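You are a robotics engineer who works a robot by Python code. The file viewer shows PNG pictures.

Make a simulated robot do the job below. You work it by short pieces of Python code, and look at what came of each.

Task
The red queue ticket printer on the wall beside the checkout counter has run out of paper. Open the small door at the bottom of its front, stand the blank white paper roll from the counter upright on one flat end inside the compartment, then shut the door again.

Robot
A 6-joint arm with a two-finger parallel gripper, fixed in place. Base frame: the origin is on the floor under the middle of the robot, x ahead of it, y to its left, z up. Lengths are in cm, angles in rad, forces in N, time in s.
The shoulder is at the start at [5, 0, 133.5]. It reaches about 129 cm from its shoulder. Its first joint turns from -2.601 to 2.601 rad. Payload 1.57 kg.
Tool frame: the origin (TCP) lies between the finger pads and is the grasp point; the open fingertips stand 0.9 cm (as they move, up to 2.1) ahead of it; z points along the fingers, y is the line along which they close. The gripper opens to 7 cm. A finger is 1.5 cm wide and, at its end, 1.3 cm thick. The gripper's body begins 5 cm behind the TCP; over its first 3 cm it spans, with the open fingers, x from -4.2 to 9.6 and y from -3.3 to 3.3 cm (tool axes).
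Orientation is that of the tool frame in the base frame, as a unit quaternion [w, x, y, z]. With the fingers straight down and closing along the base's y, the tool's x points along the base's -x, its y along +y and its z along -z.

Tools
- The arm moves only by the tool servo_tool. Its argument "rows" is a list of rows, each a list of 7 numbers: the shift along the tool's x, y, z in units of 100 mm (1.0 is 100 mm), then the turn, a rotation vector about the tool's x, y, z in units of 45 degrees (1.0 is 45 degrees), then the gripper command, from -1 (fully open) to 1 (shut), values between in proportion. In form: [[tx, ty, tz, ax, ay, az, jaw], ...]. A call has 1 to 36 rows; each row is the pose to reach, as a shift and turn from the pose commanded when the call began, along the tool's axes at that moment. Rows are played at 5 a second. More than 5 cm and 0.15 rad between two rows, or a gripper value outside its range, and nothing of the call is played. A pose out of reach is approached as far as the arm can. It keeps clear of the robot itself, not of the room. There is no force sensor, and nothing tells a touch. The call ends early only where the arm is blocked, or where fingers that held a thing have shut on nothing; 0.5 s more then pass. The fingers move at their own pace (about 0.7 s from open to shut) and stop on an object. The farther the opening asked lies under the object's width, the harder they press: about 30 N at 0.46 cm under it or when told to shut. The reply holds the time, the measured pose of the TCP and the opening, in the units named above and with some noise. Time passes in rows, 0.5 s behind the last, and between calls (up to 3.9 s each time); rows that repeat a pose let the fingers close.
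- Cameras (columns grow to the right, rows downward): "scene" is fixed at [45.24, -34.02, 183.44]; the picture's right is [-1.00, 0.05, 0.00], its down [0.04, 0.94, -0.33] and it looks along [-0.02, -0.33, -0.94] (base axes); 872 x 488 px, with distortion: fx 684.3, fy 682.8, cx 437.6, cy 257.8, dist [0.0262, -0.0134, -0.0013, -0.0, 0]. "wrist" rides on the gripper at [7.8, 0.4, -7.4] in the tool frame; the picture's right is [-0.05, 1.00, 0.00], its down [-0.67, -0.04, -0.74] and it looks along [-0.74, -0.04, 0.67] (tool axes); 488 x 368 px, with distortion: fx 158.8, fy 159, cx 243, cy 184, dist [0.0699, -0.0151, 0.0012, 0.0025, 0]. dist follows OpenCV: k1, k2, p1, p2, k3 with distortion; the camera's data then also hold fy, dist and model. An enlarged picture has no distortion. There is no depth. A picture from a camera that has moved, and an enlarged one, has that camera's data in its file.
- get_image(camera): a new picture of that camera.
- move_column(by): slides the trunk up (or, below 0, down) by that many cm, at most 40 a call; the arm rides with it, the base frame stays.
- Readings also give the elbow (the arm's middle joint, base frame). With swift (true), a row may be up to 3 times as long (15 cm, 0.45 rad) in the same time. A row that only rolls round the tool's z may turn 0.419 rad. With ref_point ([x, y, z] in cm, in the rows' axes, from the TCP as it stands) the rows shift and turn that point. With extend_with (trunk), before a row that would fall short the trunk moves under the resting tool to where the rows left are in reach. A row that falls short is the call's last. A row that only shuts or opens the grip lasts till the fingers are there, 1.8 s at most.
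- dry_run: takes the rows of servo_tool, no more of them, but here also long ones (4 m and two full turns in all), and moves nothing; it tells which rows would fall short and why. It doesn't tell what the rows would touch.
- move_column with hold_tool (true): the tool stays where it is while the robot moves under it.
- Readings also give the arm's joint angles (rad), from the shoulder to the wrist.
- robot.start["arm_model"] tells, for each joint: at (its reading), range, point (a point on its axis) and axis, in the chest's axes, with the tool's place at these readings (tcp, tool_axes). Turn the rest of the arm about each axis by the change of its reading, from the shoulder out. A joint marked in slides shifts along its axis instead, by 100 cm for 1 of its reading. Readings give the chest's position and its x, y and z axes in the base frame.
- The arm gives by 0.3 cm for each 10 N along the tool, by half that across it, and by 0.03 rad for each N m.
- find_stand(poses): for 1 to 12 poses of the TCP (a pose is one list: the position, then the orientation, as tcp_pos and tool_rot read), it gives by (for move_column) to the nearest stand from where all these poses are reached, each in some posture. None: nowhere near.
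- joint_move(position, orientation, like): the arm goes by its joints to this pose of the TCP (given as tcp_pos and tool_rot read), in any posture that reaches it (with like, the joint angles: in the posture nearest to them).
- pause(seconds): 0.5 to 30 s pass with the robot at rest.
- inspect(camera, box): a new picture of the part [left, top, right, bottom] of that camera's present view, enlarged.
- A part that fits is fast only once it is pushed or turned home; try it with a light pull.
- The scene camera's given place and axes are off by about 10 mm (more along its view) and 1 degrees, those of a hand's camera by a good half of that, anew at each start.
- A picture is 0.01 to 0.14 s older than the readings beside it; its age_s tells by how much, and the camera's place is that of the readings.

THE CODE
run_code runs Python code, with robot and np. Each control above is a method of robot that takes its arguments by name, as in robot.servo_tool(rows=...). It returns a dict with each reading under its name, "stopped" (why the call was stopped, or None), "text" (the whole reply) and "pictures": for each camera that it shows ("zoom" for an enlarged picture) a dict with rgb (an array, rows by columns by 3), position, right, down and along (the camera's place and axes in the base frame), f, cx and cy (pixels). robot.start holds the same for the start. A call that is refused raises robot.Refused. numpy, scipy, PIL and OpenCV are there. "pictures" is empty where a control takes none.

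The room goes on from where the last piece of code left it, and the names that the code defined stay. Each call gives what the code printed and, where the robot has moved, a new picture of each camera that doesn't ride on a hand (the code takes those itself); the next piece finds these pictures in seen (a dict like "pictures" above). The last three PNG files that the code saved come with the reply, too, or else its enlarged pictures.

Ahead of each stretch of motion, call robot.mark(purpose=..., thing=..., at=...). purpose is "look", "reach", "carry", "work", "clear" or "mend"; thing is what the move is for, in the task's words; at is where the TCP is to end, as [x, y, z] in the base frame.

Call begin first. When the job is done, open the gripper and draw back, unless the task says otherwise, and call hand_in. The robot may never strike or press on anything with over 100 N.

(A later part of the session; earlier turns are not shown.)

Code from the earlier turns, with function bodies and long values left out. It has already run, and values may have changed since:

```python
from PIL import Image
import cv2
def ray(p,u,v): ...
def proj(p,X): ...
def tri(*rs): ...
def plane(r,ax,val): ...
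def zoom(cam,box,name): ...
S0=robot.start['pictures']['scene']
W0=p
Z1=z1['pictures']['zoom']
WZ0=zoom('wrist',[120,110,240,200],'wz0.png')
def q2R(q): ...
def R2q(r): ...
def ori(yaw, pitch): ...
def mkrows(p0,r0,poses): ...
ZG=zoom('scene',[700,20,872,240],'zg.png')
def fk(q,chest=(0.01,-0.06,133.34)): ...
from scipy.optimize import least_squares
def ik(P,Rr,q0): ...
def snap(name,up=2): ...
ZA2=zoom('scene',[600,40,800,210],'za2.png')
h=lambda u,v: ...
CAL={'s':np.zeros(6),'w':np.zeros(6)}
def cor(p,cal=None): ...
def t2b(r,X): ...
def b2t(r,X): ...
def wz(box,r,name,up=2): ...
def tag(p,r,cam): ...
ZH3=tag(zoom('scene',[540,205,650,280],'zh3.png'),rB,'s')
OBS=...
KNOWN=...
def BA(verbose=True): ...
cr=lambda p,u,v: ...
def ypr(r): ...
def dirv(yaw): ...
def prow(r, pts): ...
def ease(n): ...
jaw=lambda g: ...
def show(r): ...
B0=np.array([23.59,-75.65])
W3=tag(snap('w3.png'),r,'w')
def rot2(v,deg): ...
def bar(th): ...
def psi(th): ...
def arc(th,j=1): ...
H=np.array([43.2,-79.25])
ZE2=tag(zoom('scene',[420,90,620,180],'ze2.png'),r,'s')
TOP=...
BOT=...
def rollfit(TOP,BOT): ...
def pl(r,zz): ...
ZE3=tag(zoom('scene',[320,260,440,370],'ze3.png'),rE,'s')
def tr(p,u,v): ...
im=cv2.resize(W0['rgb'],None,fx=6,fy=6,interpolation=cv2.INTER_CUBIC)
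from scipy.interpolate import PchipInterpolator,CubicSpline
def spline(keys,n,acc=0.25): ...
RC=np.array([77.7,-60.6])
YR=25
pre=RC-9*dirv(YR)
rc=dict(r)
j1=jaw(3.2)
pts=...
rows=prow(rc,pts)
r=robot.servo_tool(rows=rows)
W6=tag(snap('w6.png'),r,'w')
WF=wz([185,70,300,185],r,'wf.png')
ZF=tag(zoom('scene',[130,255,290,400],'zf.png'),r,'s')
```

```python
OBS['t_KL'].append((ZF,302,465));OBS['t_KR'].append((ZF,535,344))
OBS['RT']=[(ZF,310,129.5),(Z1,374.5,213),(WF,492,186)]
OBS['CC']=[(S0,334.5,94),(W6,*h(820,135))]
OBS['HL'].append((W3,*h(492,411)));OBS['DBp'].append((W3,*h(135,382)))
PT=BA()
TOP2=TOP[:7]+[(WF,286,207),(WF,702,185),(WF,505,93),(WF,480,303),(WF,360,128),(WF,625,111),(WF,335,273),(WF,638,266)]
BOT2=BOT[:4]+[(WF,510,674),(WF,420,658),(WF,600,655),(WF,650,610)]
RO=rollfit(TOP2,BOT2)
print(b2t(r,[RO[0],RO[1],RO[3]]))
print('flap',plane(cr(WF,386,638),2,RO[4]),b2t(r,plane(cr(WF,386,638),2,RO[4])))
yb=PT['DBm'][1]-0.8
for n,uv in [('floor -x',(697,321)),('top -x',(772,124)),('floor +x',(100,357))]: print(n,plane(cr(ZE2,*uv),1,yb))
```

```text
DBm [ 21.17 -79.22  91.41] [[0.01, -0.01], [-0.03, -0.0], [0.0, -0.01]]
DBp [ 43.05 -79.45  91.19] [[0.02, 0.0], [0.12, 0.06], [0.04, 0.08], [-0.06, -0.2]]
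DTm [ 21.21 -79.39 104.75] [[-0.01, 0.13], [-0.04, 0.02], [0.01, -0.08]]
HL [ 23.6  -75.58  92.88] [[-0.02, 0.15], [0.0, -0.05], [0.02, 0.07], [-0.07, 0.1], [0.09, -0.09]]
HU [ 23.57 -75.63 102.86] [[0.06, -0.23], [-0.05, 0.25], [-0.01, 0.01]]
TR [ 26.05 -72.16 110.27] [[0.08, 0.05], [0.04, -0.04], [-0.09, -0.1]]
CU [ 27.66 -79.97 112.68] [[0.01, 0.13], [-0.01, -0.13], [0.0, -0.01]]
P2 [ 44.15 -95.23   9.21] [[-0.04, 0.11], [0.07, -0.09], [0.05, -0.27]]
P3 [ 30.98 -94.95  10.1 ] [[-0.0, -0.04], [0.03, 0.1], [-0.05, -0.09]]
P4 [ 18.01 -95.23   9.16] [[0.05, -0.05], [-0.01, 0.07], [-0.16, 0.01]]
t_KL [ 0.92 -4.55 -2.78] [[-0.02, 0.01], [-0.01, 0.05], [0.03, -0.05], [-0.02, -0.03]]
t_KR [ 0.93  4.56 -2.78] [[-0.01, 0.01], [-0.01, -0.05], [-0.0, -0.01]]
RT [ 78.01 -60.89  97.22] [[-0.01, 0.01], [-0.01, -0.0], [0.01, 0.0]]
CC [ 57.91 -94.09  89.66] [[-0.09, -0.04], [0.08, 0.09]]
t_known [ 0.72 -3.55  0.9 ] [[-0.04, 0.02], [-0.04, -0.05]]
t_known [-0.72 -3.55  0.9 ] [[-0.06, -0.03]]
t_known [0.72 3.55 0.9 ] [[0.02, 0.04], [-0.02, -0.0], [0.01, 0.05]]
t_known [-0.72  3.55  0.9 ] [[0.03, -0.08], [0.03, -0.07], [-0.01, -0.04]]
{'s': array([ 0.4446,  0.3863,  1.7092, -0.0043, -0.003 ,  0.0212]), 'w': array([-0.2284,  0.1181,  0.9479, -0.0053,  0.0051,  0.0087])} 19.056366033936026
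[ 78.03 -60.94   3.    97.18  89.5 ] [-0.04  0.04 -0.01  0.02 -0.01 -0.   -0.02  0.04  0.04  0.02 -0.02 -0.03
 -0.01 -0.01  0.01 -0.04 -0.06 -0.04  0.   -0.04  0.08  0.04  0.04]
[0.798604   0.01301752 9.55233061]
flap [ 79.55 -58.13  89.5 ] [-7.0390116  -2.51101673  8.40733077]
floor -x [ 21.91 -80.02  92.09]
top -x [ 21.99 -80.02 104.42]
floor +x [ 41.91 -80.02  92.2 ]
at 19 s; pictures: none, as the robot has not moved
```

```python
print(W6['read'])
A=[robot.get_image(camera='wrist')['pictures']['wrist'] for _ in range(4)]
for a in [W6,WF]+A: print(a['position'],a['along'])
print(fk(r['joint angles'],r['chest position'])[0],r['chest axes'])
```

```text
{'stopped': None, 'text': 'taken', 'taken': ''}
[ 70.76 -46.51 105.87] [ 0.2875 -0.5165 -0.8065]
[ 70.76 -46.51 105.87] [ 0.2875 -0.5165 -0.8065]
[ 70.76 -46.51 105.87] [ 0.2875 -0.5165 -0.8065]
[ 70.76 -46.51 105.87] [ 0.2875 -0.5165 -0.8065]
[ 70.76 -46.51 105.87] [ 0.2875 -0.5165 -0.8065]
[ 70.76 -46.51 105.87] [ 0.2875 -0.5165 -0.8065]
[ 73.87702503 -52.10448385  97.39103397] [[1.0, 0.0, 0.0], [0.0, 1.0, 0.0], [0.0, 0.0, 1.0]]
at 19 s; pictures: none, as the robot has not moved
```

```python
r=robot.move_column(by=-3.0);show(r);rG=r
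WG=wz([185,50,300,175],r,'wg.png');ZG2=tag(zoom('scene',[130,255,290,420],'zg2.png'),r,'s')
```

```text
None t 20.0 tcp [74.02, -52.27, 94.33] ypr [24.93  5.64 -0.25] gap 6.99 j [0.525, 0.0, 0.113, 0.113, -1.4, -0.616, -1.709] chest [-0.02, 0.08, 96.18]
at 20 s; pictures: scene, wg.png, zg2.png
```

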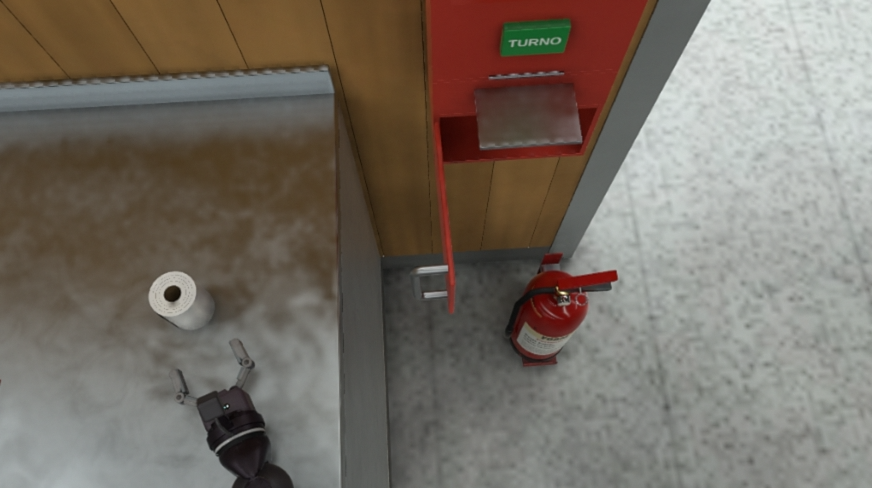

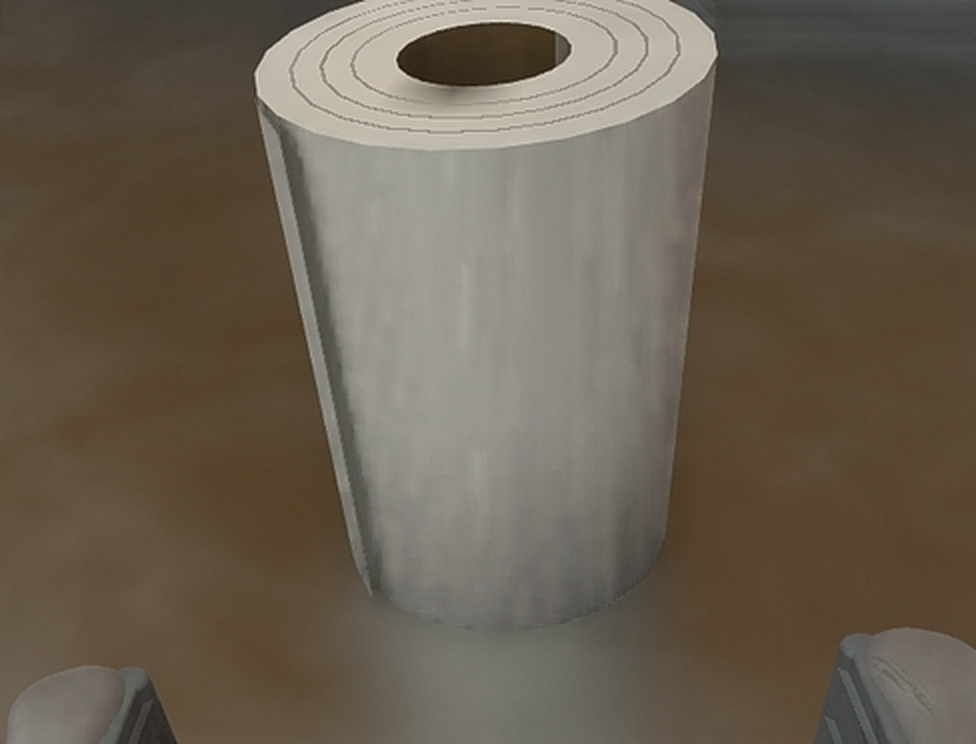

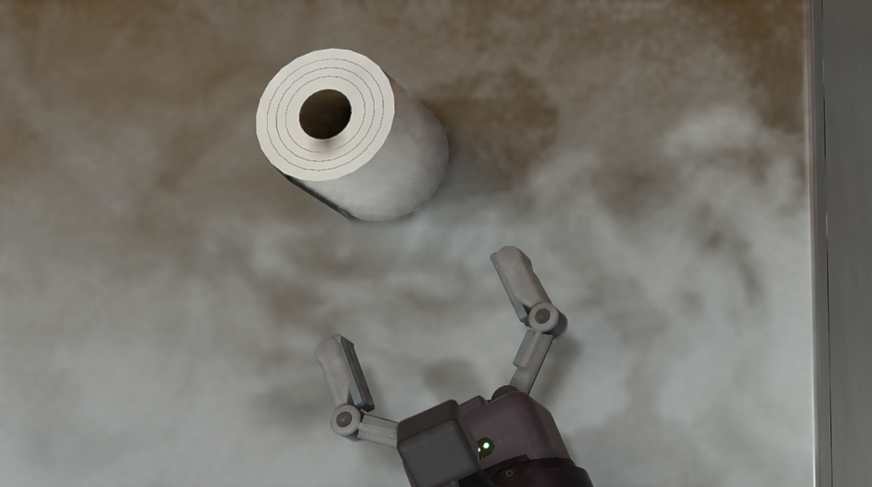

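```python
RO=rollfit(TOP2+[(WG,254,75),(WG,717,47),(WG,470,150),(WG,310,130),(WG,640,121)],BOT2+[(WG,510,630),(WG,410,613),(WG,615,602)])
print(b2t(r,[RO[0],RO[1],94.33]))
T=RO[:2]-0.1*dirv(24.93);c=np.array(r['tcp_pos'][:2])
pts=[(*(c+(T-c)*s),24.93,-1) for s in ease(9)]
rows=prow(r,pts);print(robot.dry_run(rows=rows)['text'])
r=robot.servo_tool(rows=rows);show(r);rH=r;print(T)
W7=tag(snap('w7.png'),r,'w');ZH4=tag(zoom('scene',[120,250,270,380],'zh4.png'),r,'s')
```

```text
[ 77.97 -60.91   3.    97.21  89.61] [ 0.01 -0.    0.01  0.02 -0.02  0.03 -0.06  0.08 -0.01 -0.02 -0.01 -0.02
 -0.06  0.02 -0.   -0.03  0.12 -0.06 -0.12  0.11 -0.06 -0.07 -0.05  0.01
  0.01  0.14  0.06  0.02 -0.07 -0.05  0.05]
[0.93389246 0.05181659 9.45775561]
every row is in reach
None t 22.0 tcp [77.77, -60.84, 94.3] ypr [24.88  5.71 -0.2 ] gap 6.99 j [0.595, 0.0, 0.152, 0.152, -1.379, -0.548, -1.731] chest [-0.01, 0.07, 96.18]
[ 77.93262392 -60.8212929 ]
at 22 s; pictures: scene, w7.png, zh4.png
```

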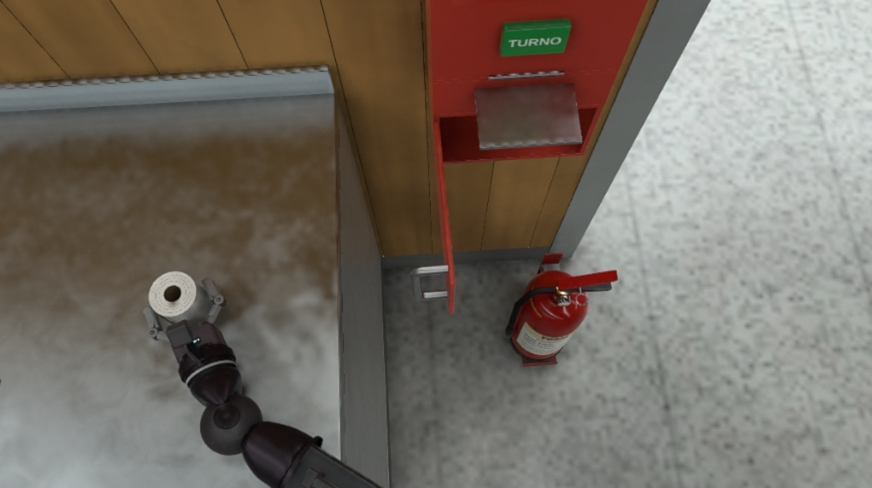

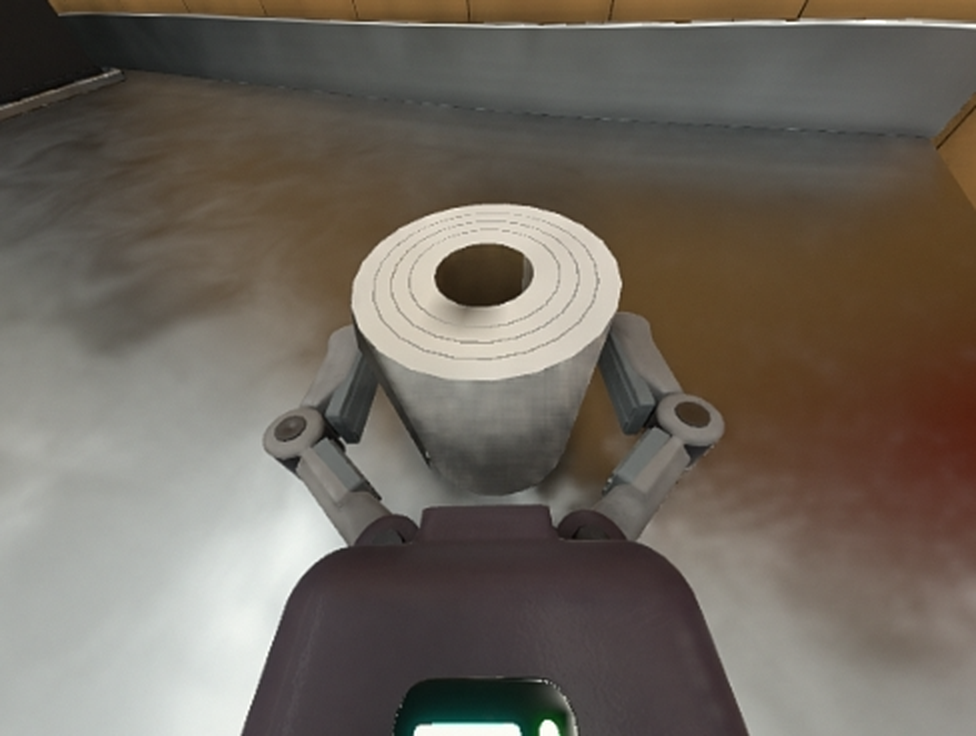

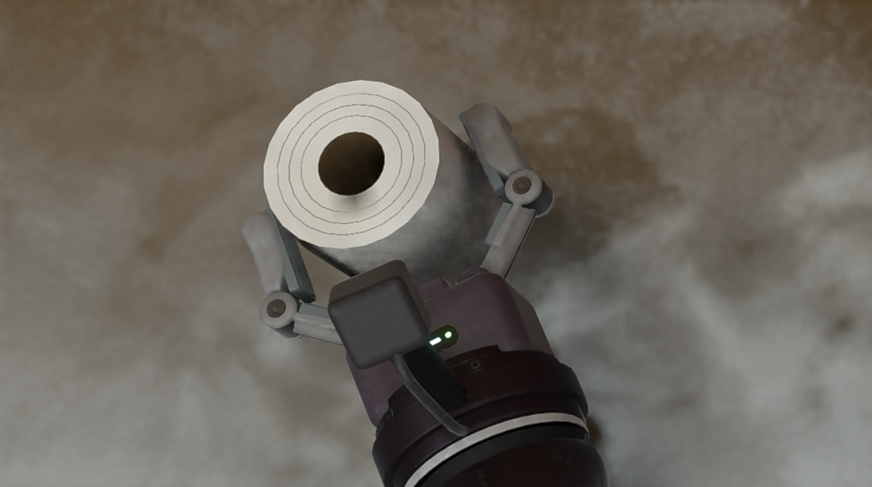

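```python
r=robot.servo_tool(rows=[[0,0,0,0,0,0,1]]);show(r);rI=r
W8=tag(snap('w8.png'),r,'w')
robot.mark(purpose='carry',thing='blank white paper roll',at=[31.5,-84.8,96.8])
if 5.5<r['finger_gap']<6.4:
    r=robot.move_column(by=3.2);show(r);rJ=r
    W9=tag(snap('w9.png'),r,'w');ZJ=tag(zoom('scene',[120,250,270,380],'zj.png'),r,'s')
```

```text
None t 23.3 tcp [77.87, -60.74, 94.3] ypr [25.06  5.78 -0.17] gap 5.83 j [0.593, 0.0, 0.152, 0.152, -1.379, -0.548, -1.731] chest [-0.01, 0.08, 96.18]
None t 24.2 tcp [77.93, -60.77, 97.69] ypr [24.99  5.73 -0.1 ] gap 5.83 j [0.595, 0.0, 0.154, 0.154, -1.379, -0.548, -1.733] chest [0.04, -0.01, 99.34]
at 24 s; pictures: scene, w8.png, w9.png, zj.png
```

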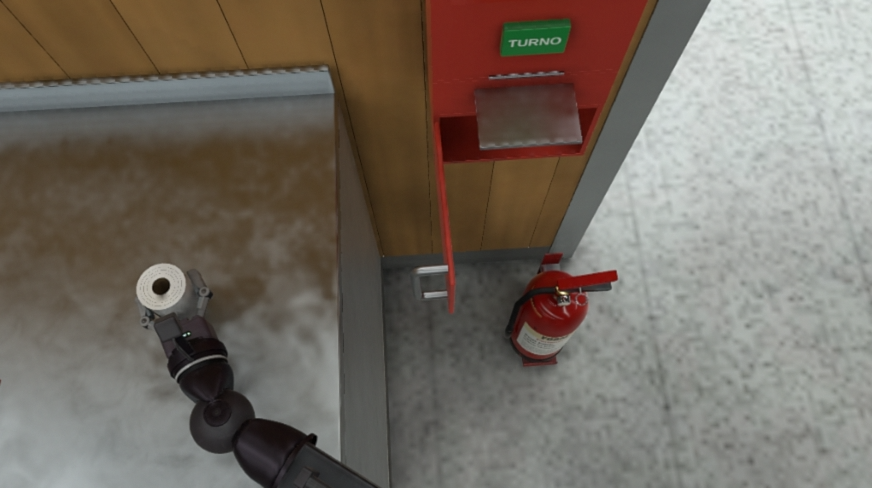

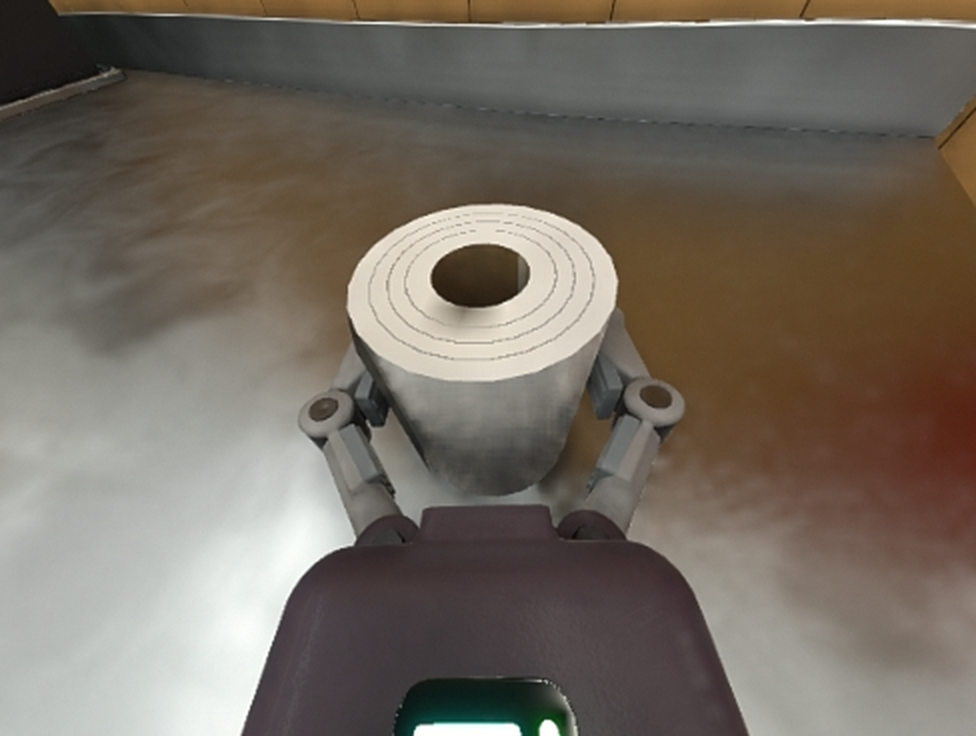

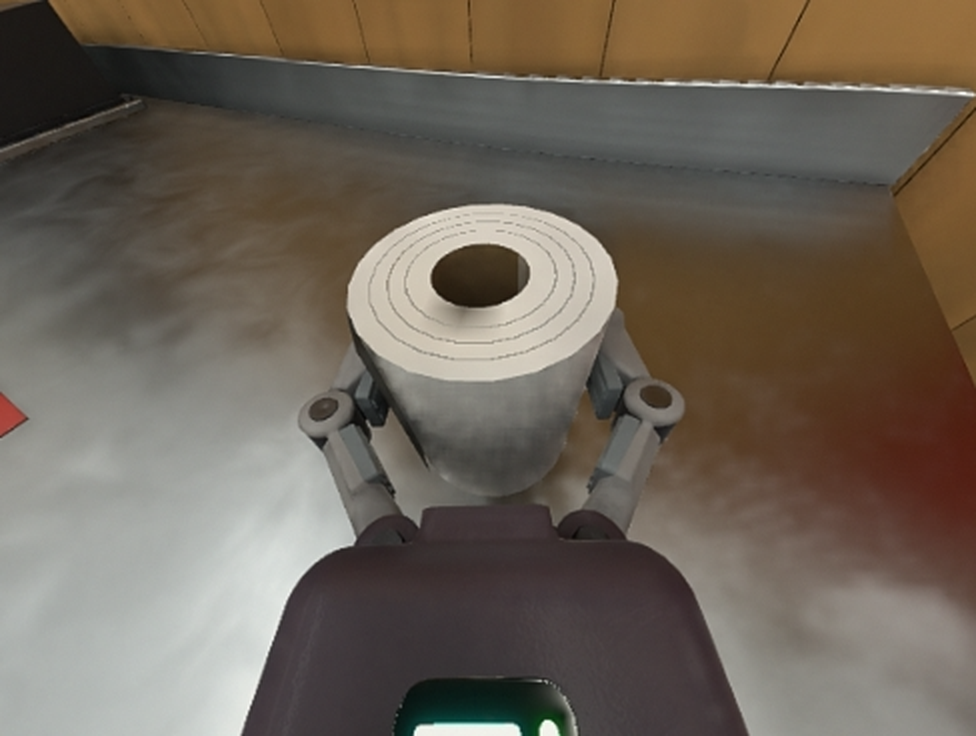

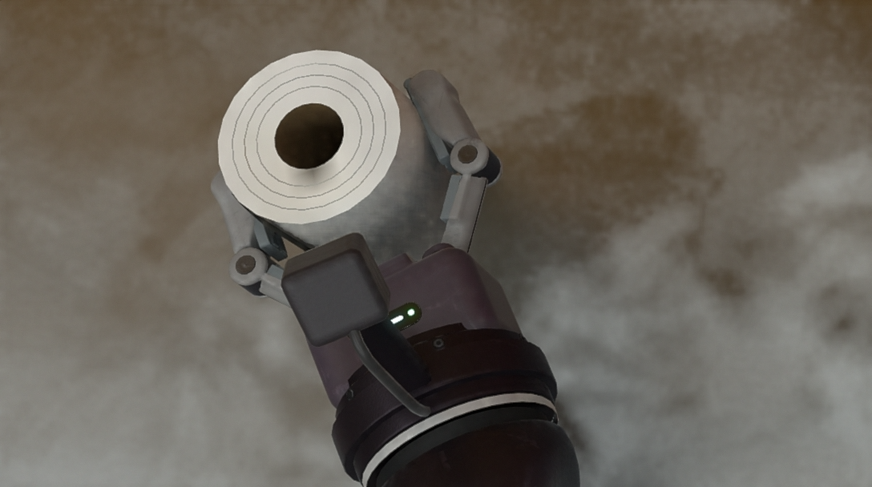

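```python
tip=plane(cr(ZJ,*proj(ZJ,plane(ray(S0,452,285),2,104))[0]),2,104.77)[:2];print('door tip',tip)
def segd(P,a,b):
    t=np.clip((P-a)@(b-a)/((b-a)@(b-a)),0,1);return np.linalg.norm(P-a-t*(b-a))
def clear(pts,circ):
    out=[]
    for x,y,yaw,j in pts:
        f=dirv(yaw);l=np.array([-f[1],f[0]]);P=np.array([x,y])
        cs=[(P+f*a+l*b,rr) for a,b,rr in circ(j)]
        out.append((min(segd(c,H,tip)-.5-rr for c,rr in cs),min(np.linalg.norm(c-bar(89))-.6-rr for c,rr in cs),np.linalg.norm(P-18.5*f-[5,0])))
    return np.array(out)
def hand(g): return [(1,g/2+.6,.9),(1,-g/2-.6,.9),(-2.4,g/2+1.1,.9),(-2.4,-g/2-1.1,.9),(-7.5,0,4),(-11,0,4),(-18.5,0,4.3)]
pts=spline([(77.9,-60.8,25,1),(62,-53.3,7,1),(49,-50.7,-9,1),(40.5,-51,-18,1),(34.2,-55.5,-17,1),(31.7,-63,-8,1),(31.5,-73,0,1)],24)
print(clear(pts,lambda j:hand(6)+[(0.1,0,3.1)]).min(0),np.abs(np.diff(np.array(pts),axis=0)).max(0))
rows=prow(r,pts);d=robot.dry_run(rows=rows)['text'];print(d)
if d.startswith('every') and clear(pts,lambda j:hand(6)+[(0.1,0,3.1)]).min()>2.3:
    r=robot.servo_tool(rows=rows);show(r);rK=r
    W10=tag(snap('w10.png'),r,'w');WK=wz([110,10,380,210],r,'wk.png');ZK=tag(zoom('scene',[430,130,600,270],'zk.png'),r,'s')
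```

```text
door tip [ 42.35 -57.35]
[ 2.12708587  5.13392851 51.23594331] [3.68467778 3.61340001 4.95361918 0.        ]
every row is in reach
at 24 s; pictures: scene
```

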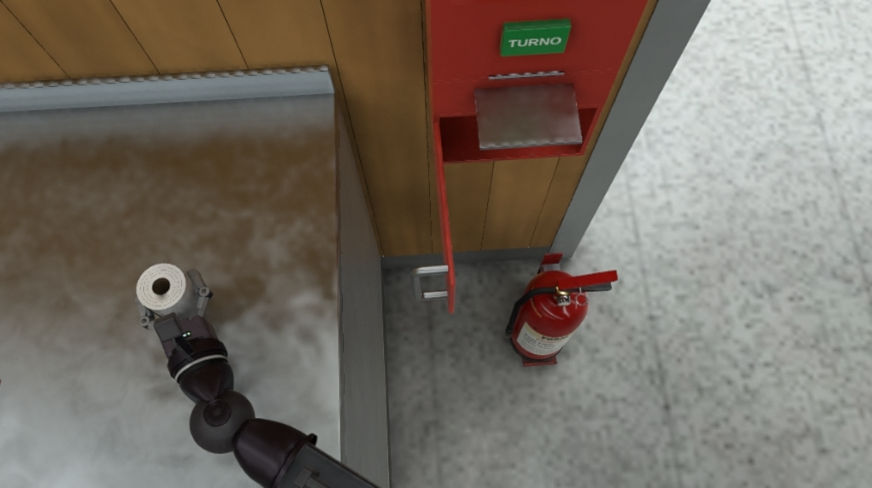

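```python
pts=spline([(77.9,-60.8,25,1),(62,-52.8,7,1),(49,-49.7,-9,1),(40,-49.8,-18,1),(33.3,-55,-17,1),(31.5,-63,-8,1),(31.5,-73,0,1)],25)
cl=clear(pts,lambda j:hand(6)+[(0.1,0,3.1)]).min(0);print(cl,np.abs(np.diff(np.array(pts),axis=0)).max(0))
rows=prow(r,pts);d=robot.dry_run(rows=rows)['text'];print(d)
if d.startswith('every') and cl.min()>2.6:
    r=robot.servo_tool(rows=rows);show(r);rK=r
    W10=tag(snap('w10.png'),r,'w');WK=wz([110,10,380,210],r,'wk.png');ZK=tag(zoom('scene',[430,130,600,270],'zk.png'),r,'s')
```

```text
[ 3.62757343  6.16375383 49.90271196] [3.63609255 3.64150975 4.56603907 0.        ]
every row is in reach
None t 29.6 tcp [31.27, -73.07, 97.63] ypr [ 0.19  5.68 -0.41] gap 5.83 j [1.119, 0.0, 0.063, 0.063, -1.344, -0.459, -1.77] chest [0.07, 0.04, 99.36]
at 30 s; pictures: scene, w10.png, wk.png, zk.png
```

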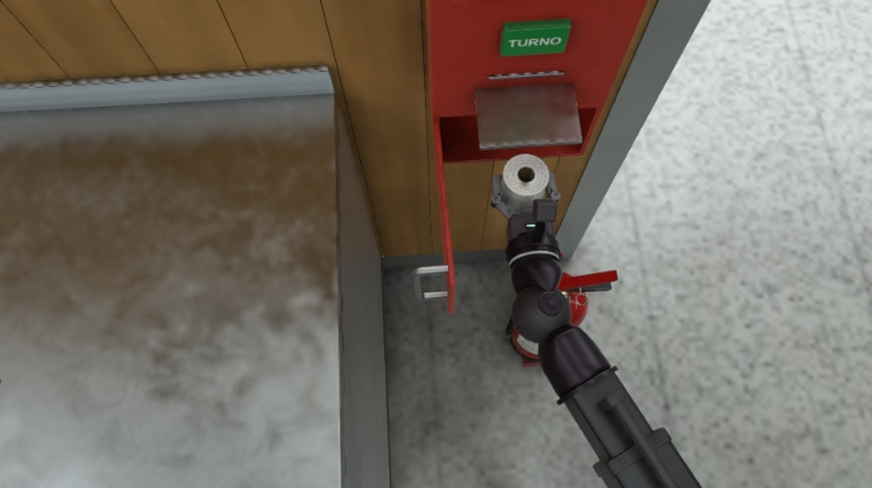

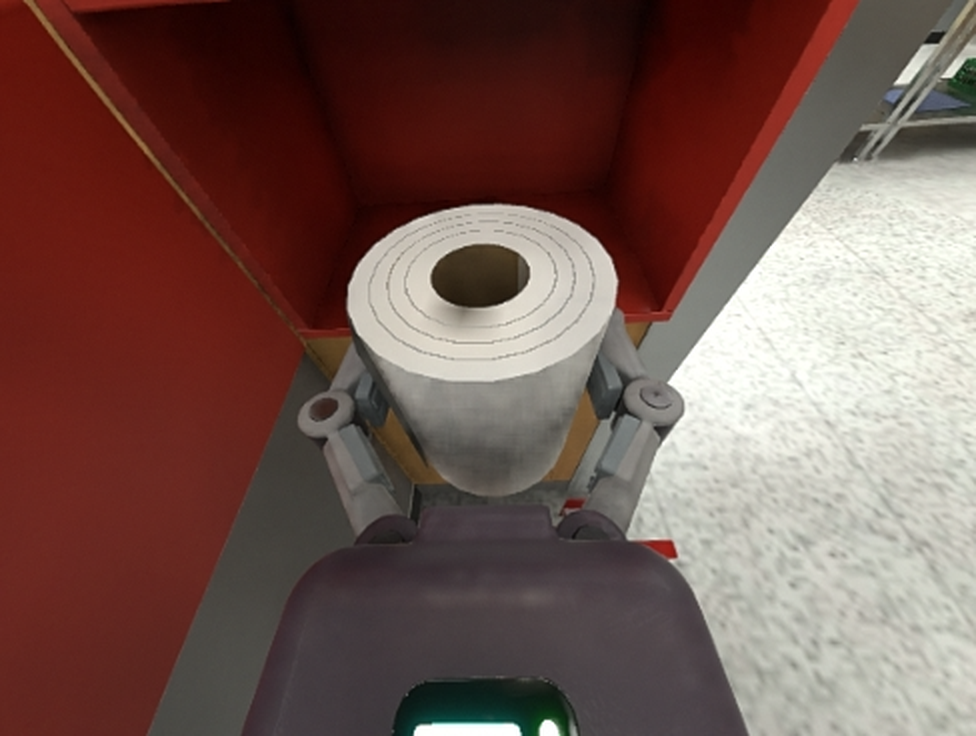

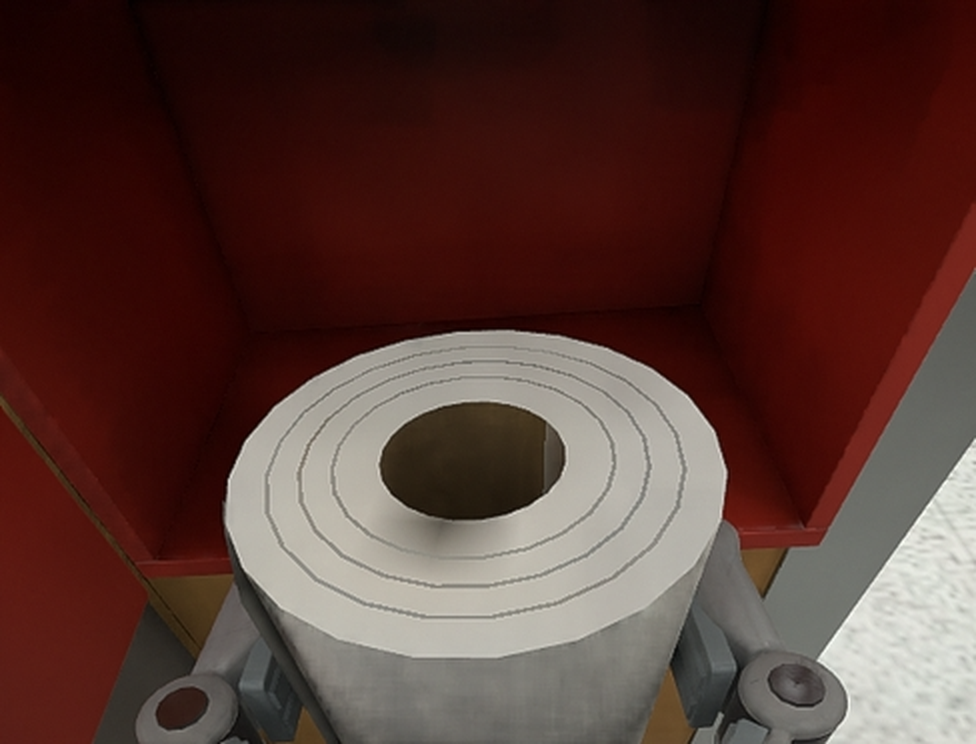

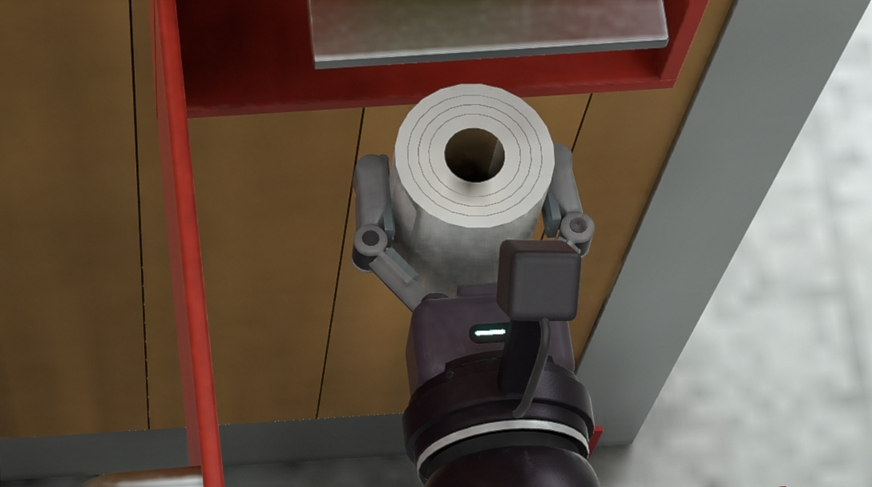

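```python
print('floor -x',tri(cr(WK,805,527),cr(ZE2,697,321)),'bottom -x',tri(cr(WK,818,545),cr(ZE2,712,331)))
print('floor +x',plane(cr(WK,153,561),1,-80.1),'back',plane(cr(WK,250,333),2,92),plane(cr(WK,703,305),2,92))
print('top +x',tri(cr(W10,*h(97,10)),cr(ZE2,86,166)))
print('roll top',tri(cr(WK,473,457),cr(ZK,475,155)))
for n,ob in [('top -y',[(ZA2,545,101),(ZH3,565,303),(ZE3,312,172),(ZJ,283,281),(ZK,514,255)]),('top +y',[(ZA2,638,102),(ZH3,685,304),(ZE3,364,242),(ZJ,358,251),(ZK,579,256)]),('front -y',[(ZA2,504,97),(ZH3,526,270),(ZE3,356,155),(ZJ,286,262),(ZK,501,241)]),('front +y',[(ZH3,648,270),(ZE3,404,222),(ZJ,359,234),(ZK,564,241)])]:
    X,e=tri(*[tr(*o) for o in ob]);print(n,X,e,t2b(r,X).round(2))
# roll base: nearest rim point in the wrist picture
print(plane(cr(W10,*h(495,497)),1,r['tcp_pos'][1]-0.1+3.0))
```

```text
floor -x (array([ 21.73, -80.45,  91.29]), [0.04, 0.04]) bottom -x (array([ 21.05, -80.44,  90.47]), [0.01, 0.01])
floor +x [ 42.52 -80.1   91.7 ] back [ 42.22 -93.68  92.  ] [ 22.18 -93.43  92.  ]
top +x (array([ 42.14, -80.46, 103.96]), [0.18, 0.18])
roll top (array([ 31.52, -73.03, 100.46]), [0.08, 0.08])
top -y [10.58 -0.57 -8.8 ] [0.08, 0.1, 0.08, 0.16, 0.24] [ 31.74 -65.36 109.03]
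top +y [10.35  1.62 -8.87] [0.12, 0.05, 0.08, 0.16, 0.23] [ 29.55 -65.27 108.79]
front -y [ 9.1  -0.67 -7.44] [0.06, 0.07, 0.04, 0.12, 0.2] [ 31.85 -66.56 107.43]
front +y [ 8.89  1.49 -7.54] [0.13, 0.08, 0.13, 0.18] [ 29.69 -66.45 107.21]
[ 31.68 -70.17  91.85]
at 30 s; pictures: none, as the robot has not moved
```

```python
OBS['FL']=[(WK,805,527),(ZE2,697,321)]
OBS['BB']=[(WK,818,545),(ZE2,712,331),(WZ0,198,94)]
OBS['BT']=[(ZE2,803,109),(WZ0,94,293)]
OBS['TP']=[(W10,*h(97,10)),(ZE2,86,166)]
OBS['RT']+= [(WG,484,52),(W7,*h(484,273))]
OBS['RK']=[(WK,473,457),(ZK,475,155)]
OBS['CC']+=[(W7,*h(934,141)),(W9,*h(890,186))]
def BA2():
    names=list(OBS);X0=[]
    for n in names: X0.append(PT[n] if n in PT else tri(*[cr(*o) for o in OBS[n]])[0])
    ts=sorted({o[0]['_r']['time'] for n in names for o in OBS[n]});nt=len(ts)
    def f(x,rep=False):
        cal={'s':x[:6],'w':x[6:12]};N=x[12:12+6*nt].reshape(-1,6);X=x[12+6*nt:].reshape(-1,3)
        res=list(x[:6]/np.array([.7,.7,1.2,.012,.012,.012]))+list(x[6:12]/np.array([.35,.35,.6,.007,.007,.007]))+list((N/[.1,.1,.1,.002,.002,.002]).ravel())
        for n,Xi,ob in [(n,Xi,OBS[n]) for n,Xi in zip(names,X)]+[('t_known',np.array(a),b) for a,b in KNOWN]:
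            e=[]
            for p,u,v in ob:
                k=N[ts.index(p['_r']['time'])];c=np.array(p['_r']['tcp_pos']);Y=Xi
                if n.startswith('t_'):
                    Y=t2b(p['_r'],Xi)
                    if p['_cam']=='s': Y=Y+k[:3]+np.cross(k[3:],Y-c)
                elif p['_cam']=='w': Y=Y-k[:3]-np.cross(k[3:],Y-c)
                d=proj(cor(p,cal),Y)[0]-[u,v];dist=np.linalg.norm(Y-p['position'])
                sig=np.hypot(1.5 if 'dist' not in p else .7,p['f']*(0.15 if n in('HU','HL','DBp','CU') else 0.05)/dist);res+=list(d/sig);e.append(round(float(np.linalg.norm(d*dist/p['f'])),2))
            if rep: print(n,Xi.round(2),e)
        D=dict(zip(names,X));res+=list((D['t_KL']*[1,-1,1]-D['t_KR'])/0.03)
        res+=[(D[a][1]-D['BB'][1])/.03 for a in('FL','BT')]+[(D['TP'][1]-D['BB'][1])/.15,(D['BT'][0]-D['BB'][0])/.03,(D['DTm'][1]-D['DBm'][1])/.1]
        return np.array(res)
    s=least_squares(f,np.r_[CAL['s'],CAL['w'],np.zeros(6*nt),np.ravel(X0)],max_nfev=8);f(s.x,True)
    CAL['s']=s.x[:6];CAL['w']=s.x[6:12];print({k:v.round(4) for k,v in CAL.items()},s.cost);print(ts[-1],s.x[6+6*nt:12+6*nt].round(3))
    return dict(zip(names,s.x[12+6*nt:].reshape(-1,3)))
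PT=BA2()
RO=rollfit(TOP2+[(WG,254,75),(WG,717,47),(WG,470,150),(WG,310,130),(WG,640,121)],BOT2+[(WG,510,630),(WG,410,613),(WG,615,602)])
```

```text
DBm [ 21.21 -79.44  91.22] [0.04, 0.05, 0.0]
DBp [ 43.14 -79.46  91.13] [0.04, 0.2, 0.07, 0.12]
DTm [ 21.24 -79.49 104.74] [0.04, 0.03, 0.06]
HL [ 23.62 -75.71  92.73] [0.13, 0.03, 0.1, 0.07, 0.08]
HU [ 23.64 -75.66 102.85] [0.25, 0.34, 0.02]
TR [ 26.12 -72.22 110.25] [0.04, 0.06, 0.14]
CU [ 27.71 -80.01 112.72] [0.06, 0.1, 0.03]
P2 [ 44.39 -95.89   7.43] [0.09, 0.13, 0.17]
P3 [ 31.02 -95.79   7.9 ] [0.04, 0.03, 0.02]
P4 [ 17.73 -96.42   6.02] [0.02, 0.02, 0.07]
t_KL [ 0.99 -4.56 -2.82] [0.04, 0.03, 0.04, 0.0]
t_KR [ 0.99  4.56 -2.81] [0.02, 0.02, 0.03]
RT [ 77.96 -60.87  97.3 ] [0.01, 0.0, 0.02, 0.01, 0.0]
CC [ 57.9  -93.94  89.86] [0.08, 0.25, 0.17, 0.14]
FL [ 21.87 -80.26  91.58] [0.02, 0.02]
BB [ 21.19 -80.26  90.8 ] [0.04, 0.01, 0.12]
BT [ 21.19 -80.25 104.7 ] [0.05, 0.1]
TP [ 42.18 -80.34 104.07] [0.16, 0.15]
RK [ 31.59 -73.05 100.41] [0.06, 0.14]
t_known [ 0.72 -3.55  0.9 ] [0.03, 0.05]
t_known [-0.72 -3.55  0.9 ] [0.03]
t_known [0.72 3.55 0.9 ] [0.08, 0.05, 0.02]
t_known [-0.72  3.55  0.9 ] [0.05, 0.05, 0.07]
{'s': array([ 0.5914,  0.3294,  1.8255, -0.0048, -0.0048,  0.0209]), 'w': array([-0.2415,  0.1348,  0.8561, -0.0032,  0.0053,  0.0044])} 30.420335087480133
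29.6 [ 0.011  0.102  0.02  -0.001  0.001  0.002]
[ 77.99 -60.9    3.01  97.29  89.68] [-0.05  0.03  0.   -0.    0.   -0.02 -0.03  0.1  -0.03  0.    0.01 -0.
 -0.06  0.05 -0.02 -0.    0.09 -0.05 -0.09  0.09 -0.04 -0.06 -0.05 -0.01
  0.01  0.15  0.05  0.01 -0.07 -0.04  0.04]
at 30 s; pictures: none, as the robot has not moved
```

```python
c=np.array(r['tcp_pos'][:2]);T=np.array([31.4,-85.3]);y0=ypr(r)[0]
pts=[(*(c+(T-c)*s),y0,1) for s in ease(11)]
rows=prow(r,pts);print(robot.dry_run(rows=rows)['text'])
r=robot.servo_tool(rows=rows);show(r);rL=r
WL=wz([110,60,380,260],r,'wl.png')
if r['stopped'] is None and abs(r['tcp_pos'][1]+85.3)<.4 and abs(ypr(r)[1]-5.7)<.7:
    r=robot.move_column(by=-1.2);show(r);rM=r
    WM=wz([110,60,380,260],r,'wm.png')
ZM=tag(zoom('scene',[430,80,610,220],'zm.png'),r,'s')
```

```text
every row is in reach
None t 32.1 tcp [31.41, -85.1, 97.6] ypr [ 0.02  5.73 -0.34] gap 5.83 j [1.194, 0.0, 0.119, 0.119, -1.306, -0.389, -1.812] chest [0.06, 0.04, 99.36]
None t 32.8 tcp [31.6, -85.17, 96.36] ypr [ 0.02  5.5  -0.34] gap 5.83 j [1.192, 0.0, 0.119, 0.119, -1.311, -0.389, -1.806] chest [0.0, 0.01, 98.09]
at 33 s; pictures: scene, wl.png, wm.png, zm.png
```

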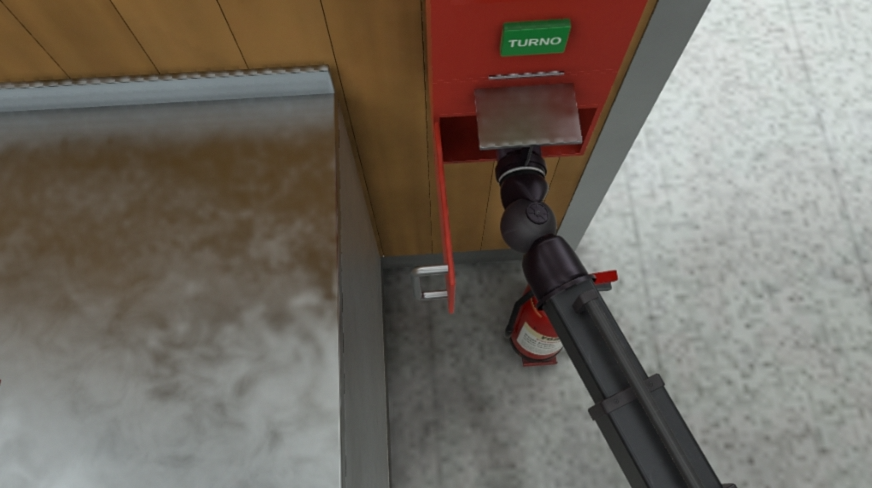

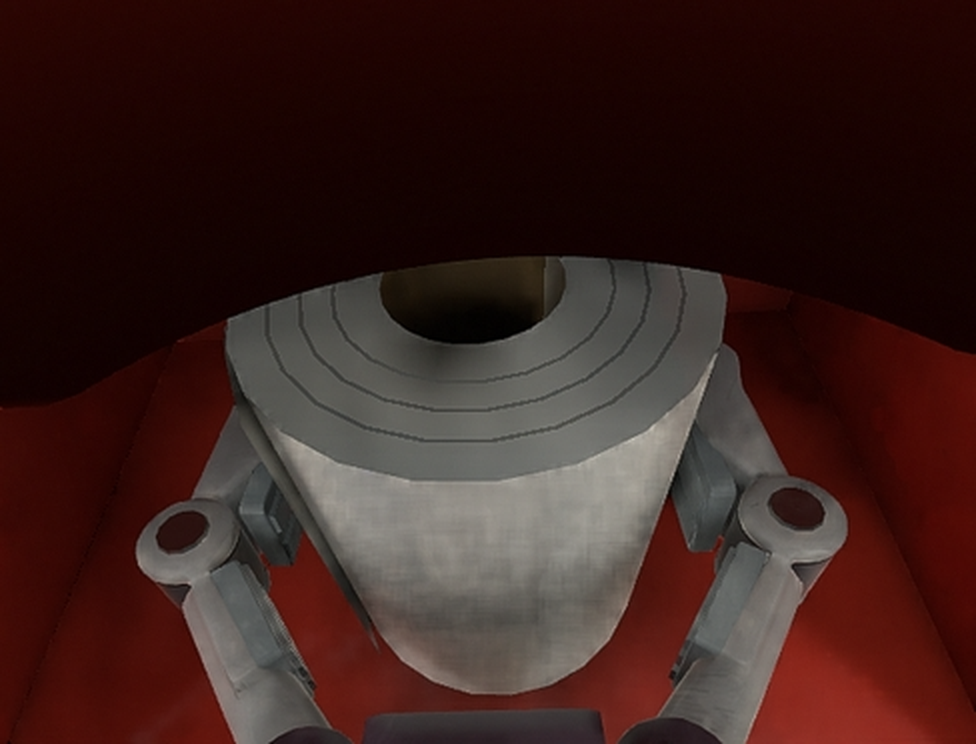

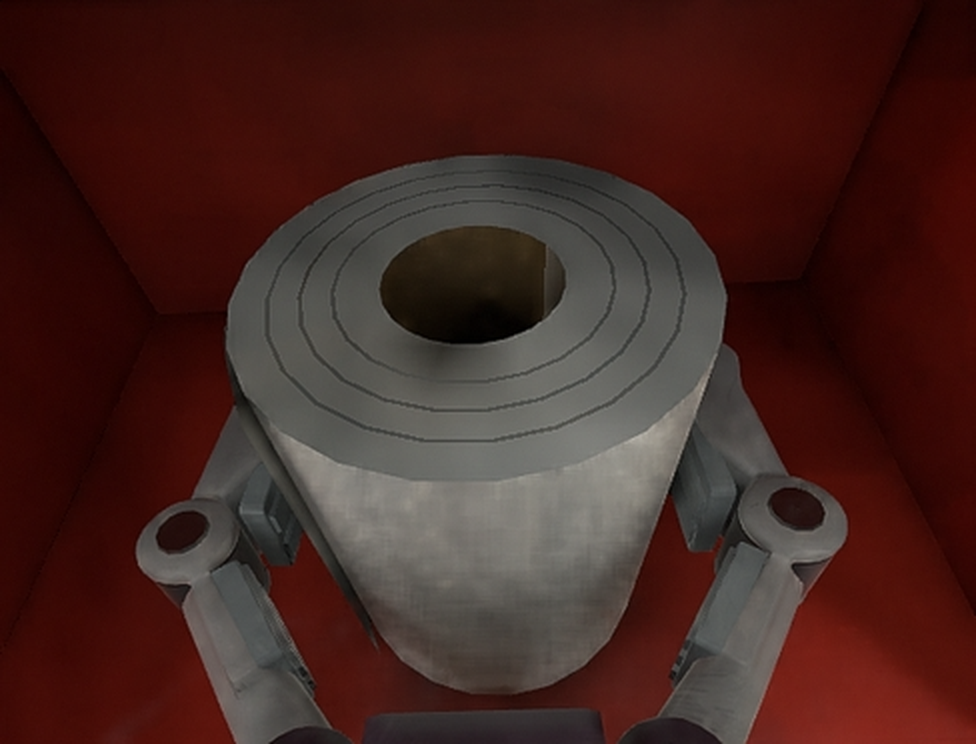

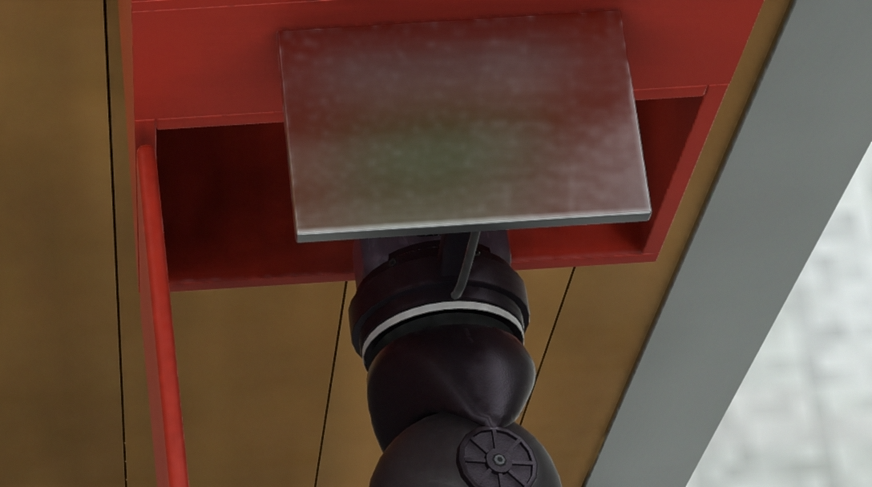

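```python
c=np.array(r['tcp_pos'][:2]);y0=ypr(r)[0];T=c-13*dirv(y0)
pts=[(*c,y0,-1)]+[(*(c+(T-c)*s),y0,-1) for s in ease(8)]
rows=prow(r,pts);print(robot.dry_run(rows=rows)['text'])
robot.mark(purpose='clear',thing='blank white paper roll',at=[*map(float,T),96.4])
r=robot.servo_tool(rows=rows);show(r);rN=r
WN=wz([110,10,380,210],r,'wn.png');ZN=tag(zoom('scene',[390,230,510,330],'zn.png'),r,'s')
```

```text
every row is in reach
None t 35.3 tcp [31.52, -72.1, 96.31] ypr [ 0.02  5.73 -0.34] gap 6.99 j [1.112, 0.0, 0.059, 0.059, -1.351, -0.468, -1.763] chest [0.0, 0.02, 98.13]
at 35 s; pictures: scene, wn.png, zn.png
```

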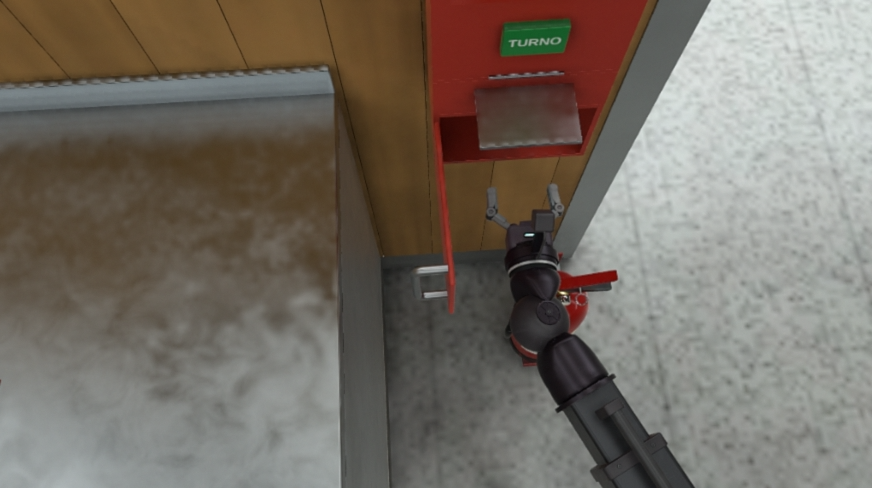

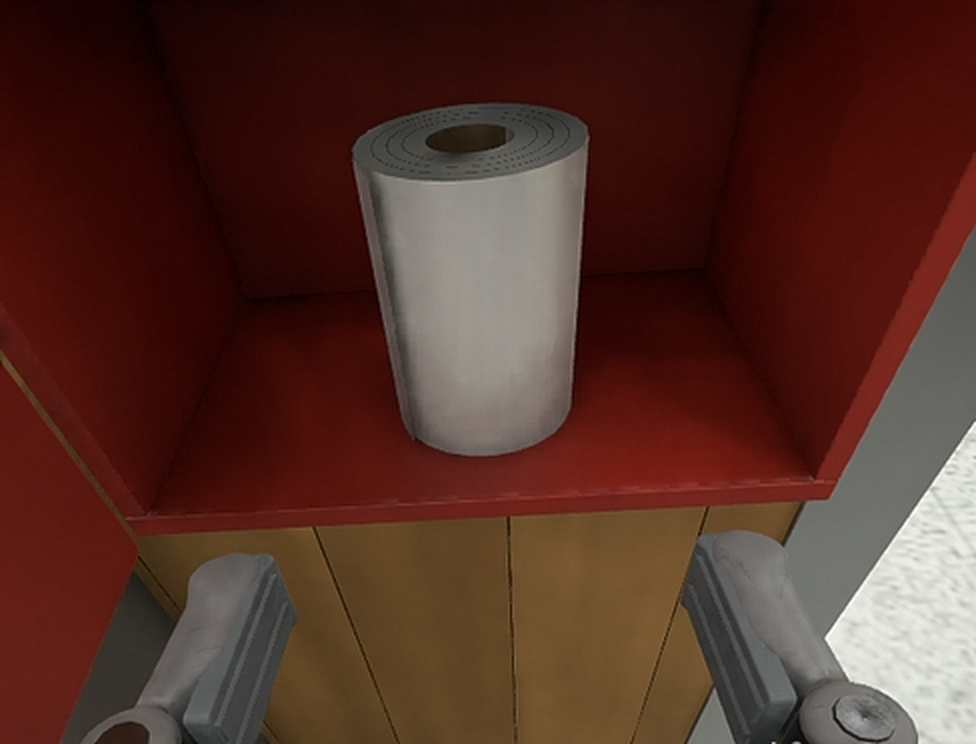

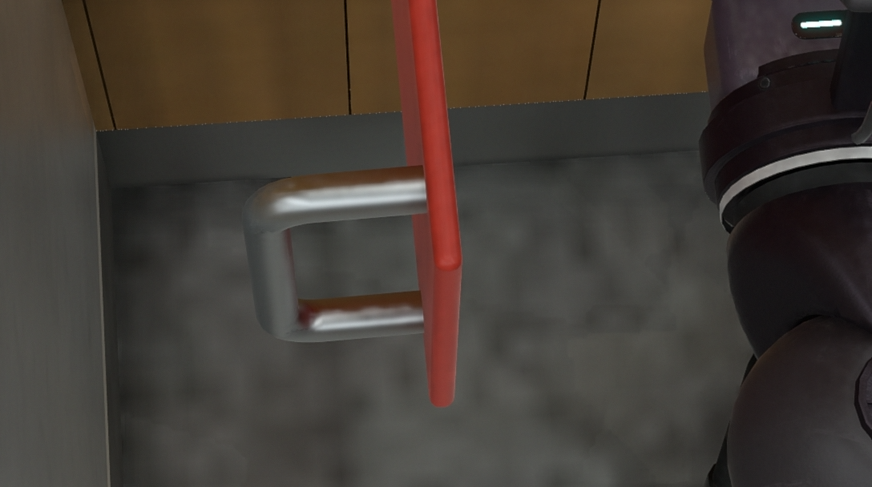

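```python
print('roll front',plane(cr(WN,485,457),2,91.75),'edge',plane(cr(WN,485,496),2,91.75))
hu=plane(cr(ZN,270,205),2,102.8);hl=plane(cr(ZN,280,320),2,92.8);print(hu,hl,bar(88),bar(89))
tip=plane(cr(ZN,449,268),2,104.75)[:2];print(tip)
Bn=(hu[:2]+hl[:2])/2;v=Bn-H;v0=B0-H
th0=np.degrees(np.arctan2(v0[1],v0[0])-np.arctan2(v[1],v[0]));print(th0,np.linalg.norm(v),np.linalg.norm(v0))
yg=psi(th0);T=Bn-0.55*dirv(yg);j1=jaw(3.6)
keys=[(31.5,-72.1,0,-1),(32,-62,-11,-.5),(36,-54.2,-26,j1),(43,-51.8,-40,j1),(48.6,-53.6,-49,j1),(*(T-3.6*dirv(yg)),yg,j1),(*(T-2*dirv(yg)),yg,j1),(*T,yg,j1)]
pts=spline(keys,22,acc=0.35)
def hand2(j):
    g=(1-j)*3.5;a=2.1-1.2*(g/7)**2
    return [(a-.65,s*(g/2+.65),.7) for s in(1,-1)]+[(a-2,s*(g/2+.65),.65) for s in(1,-1)]+[(a-3.7,s*(g/2+1.05),.85) for s in(1,-1)]+[(-7.5,0,4),(-11,0,4),(-18.5,0,4.3)]
print(np.c_[np.array(pts),clear(pts,hand2)].round(1))
rows=prow(r,pts+[(*T,yg,1)]);print(robot.dry_run(rows=rows)['text'])
```

```text
roll front [ 31.78 -82.05  91.75] edge [ 31.81 -80.18  91.75]
[ 46.53 -59.9  102.8 ] [ 46.68 -59.79  92.8 ] [ 46.11342785 -59.52630769] [ 46.45721001 -59.58015803]
[ 42.27 -57.38]
89.54986570292722 19.701473295162472 19.93770548483451
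[[ 31.5 -71.9  -0.2  -1.    5.4  10.4  59.6]
 [ 31.5 -71.3  -0.6  -1.    5.4  10.3  59.2]
 [ 31.5 -70.3  -1.4  -0.9   5.4  10.1  58.4]
 [ 31.5 -69.   -2.7  -0.9   5.3   9.9  57.4]
 [ 31.6 -67.2  -4.4  -0.8   5.3   9.7  56.3]
 [ 31.7 -65.2  -6.7  -0.7   5.2   9.4  55.1]
 [ 31.9 -62.9  -9.7  -0.6   4.8   9.1  53.8]
 [ 32.3 -60.3 -13.5  -0.4   4.7   8.8  52.8]
 [ 33.4 -57.5 -18.1  -0.2   3.9   8.4  52.6]
 [ 35.  -55.2 -23.   -0.1   3.4   8.   53.3]
 [ 36.7 -53.7 -28.   -0.    3.    7.4  55. ]
 [ 39.2 -52.6 -33.1  -0.    1.8   6.2  57.8]
 [ 42.  -51.9 -38.2  -0.    2.1   4.9  61.2]
 [ 44.8 -52.  -42.8  -0.    3.4   3.8  65. ]
 [ 47.6 -52.9 -46.9  -0.    5.    3.2  69. ]
 [ 49.  -54.2 -50.3  -0.    4.9   3.   72. ]
 [ 49.8 -56.3 -53.1  -0.    4.4   2.7  74.8]
 [ 49.7 -57.7 -53.7  -0.    4.    2.   75.8]
 [ 48.4 -58.5 -53.7  -0.    2.6   1.1  75.3]
 [ 47.7 -59.1 -53.7  -0.    1.8   0.9  75. ]
 [ 47.2 -59.4 -53.7  -0.    1.3   0.9  74.9]
 [ 47.  -59.5 -53.7  -0.    1.2   0.9  74.9]]
every row is in reach
at 35 s; pictures: scene
```

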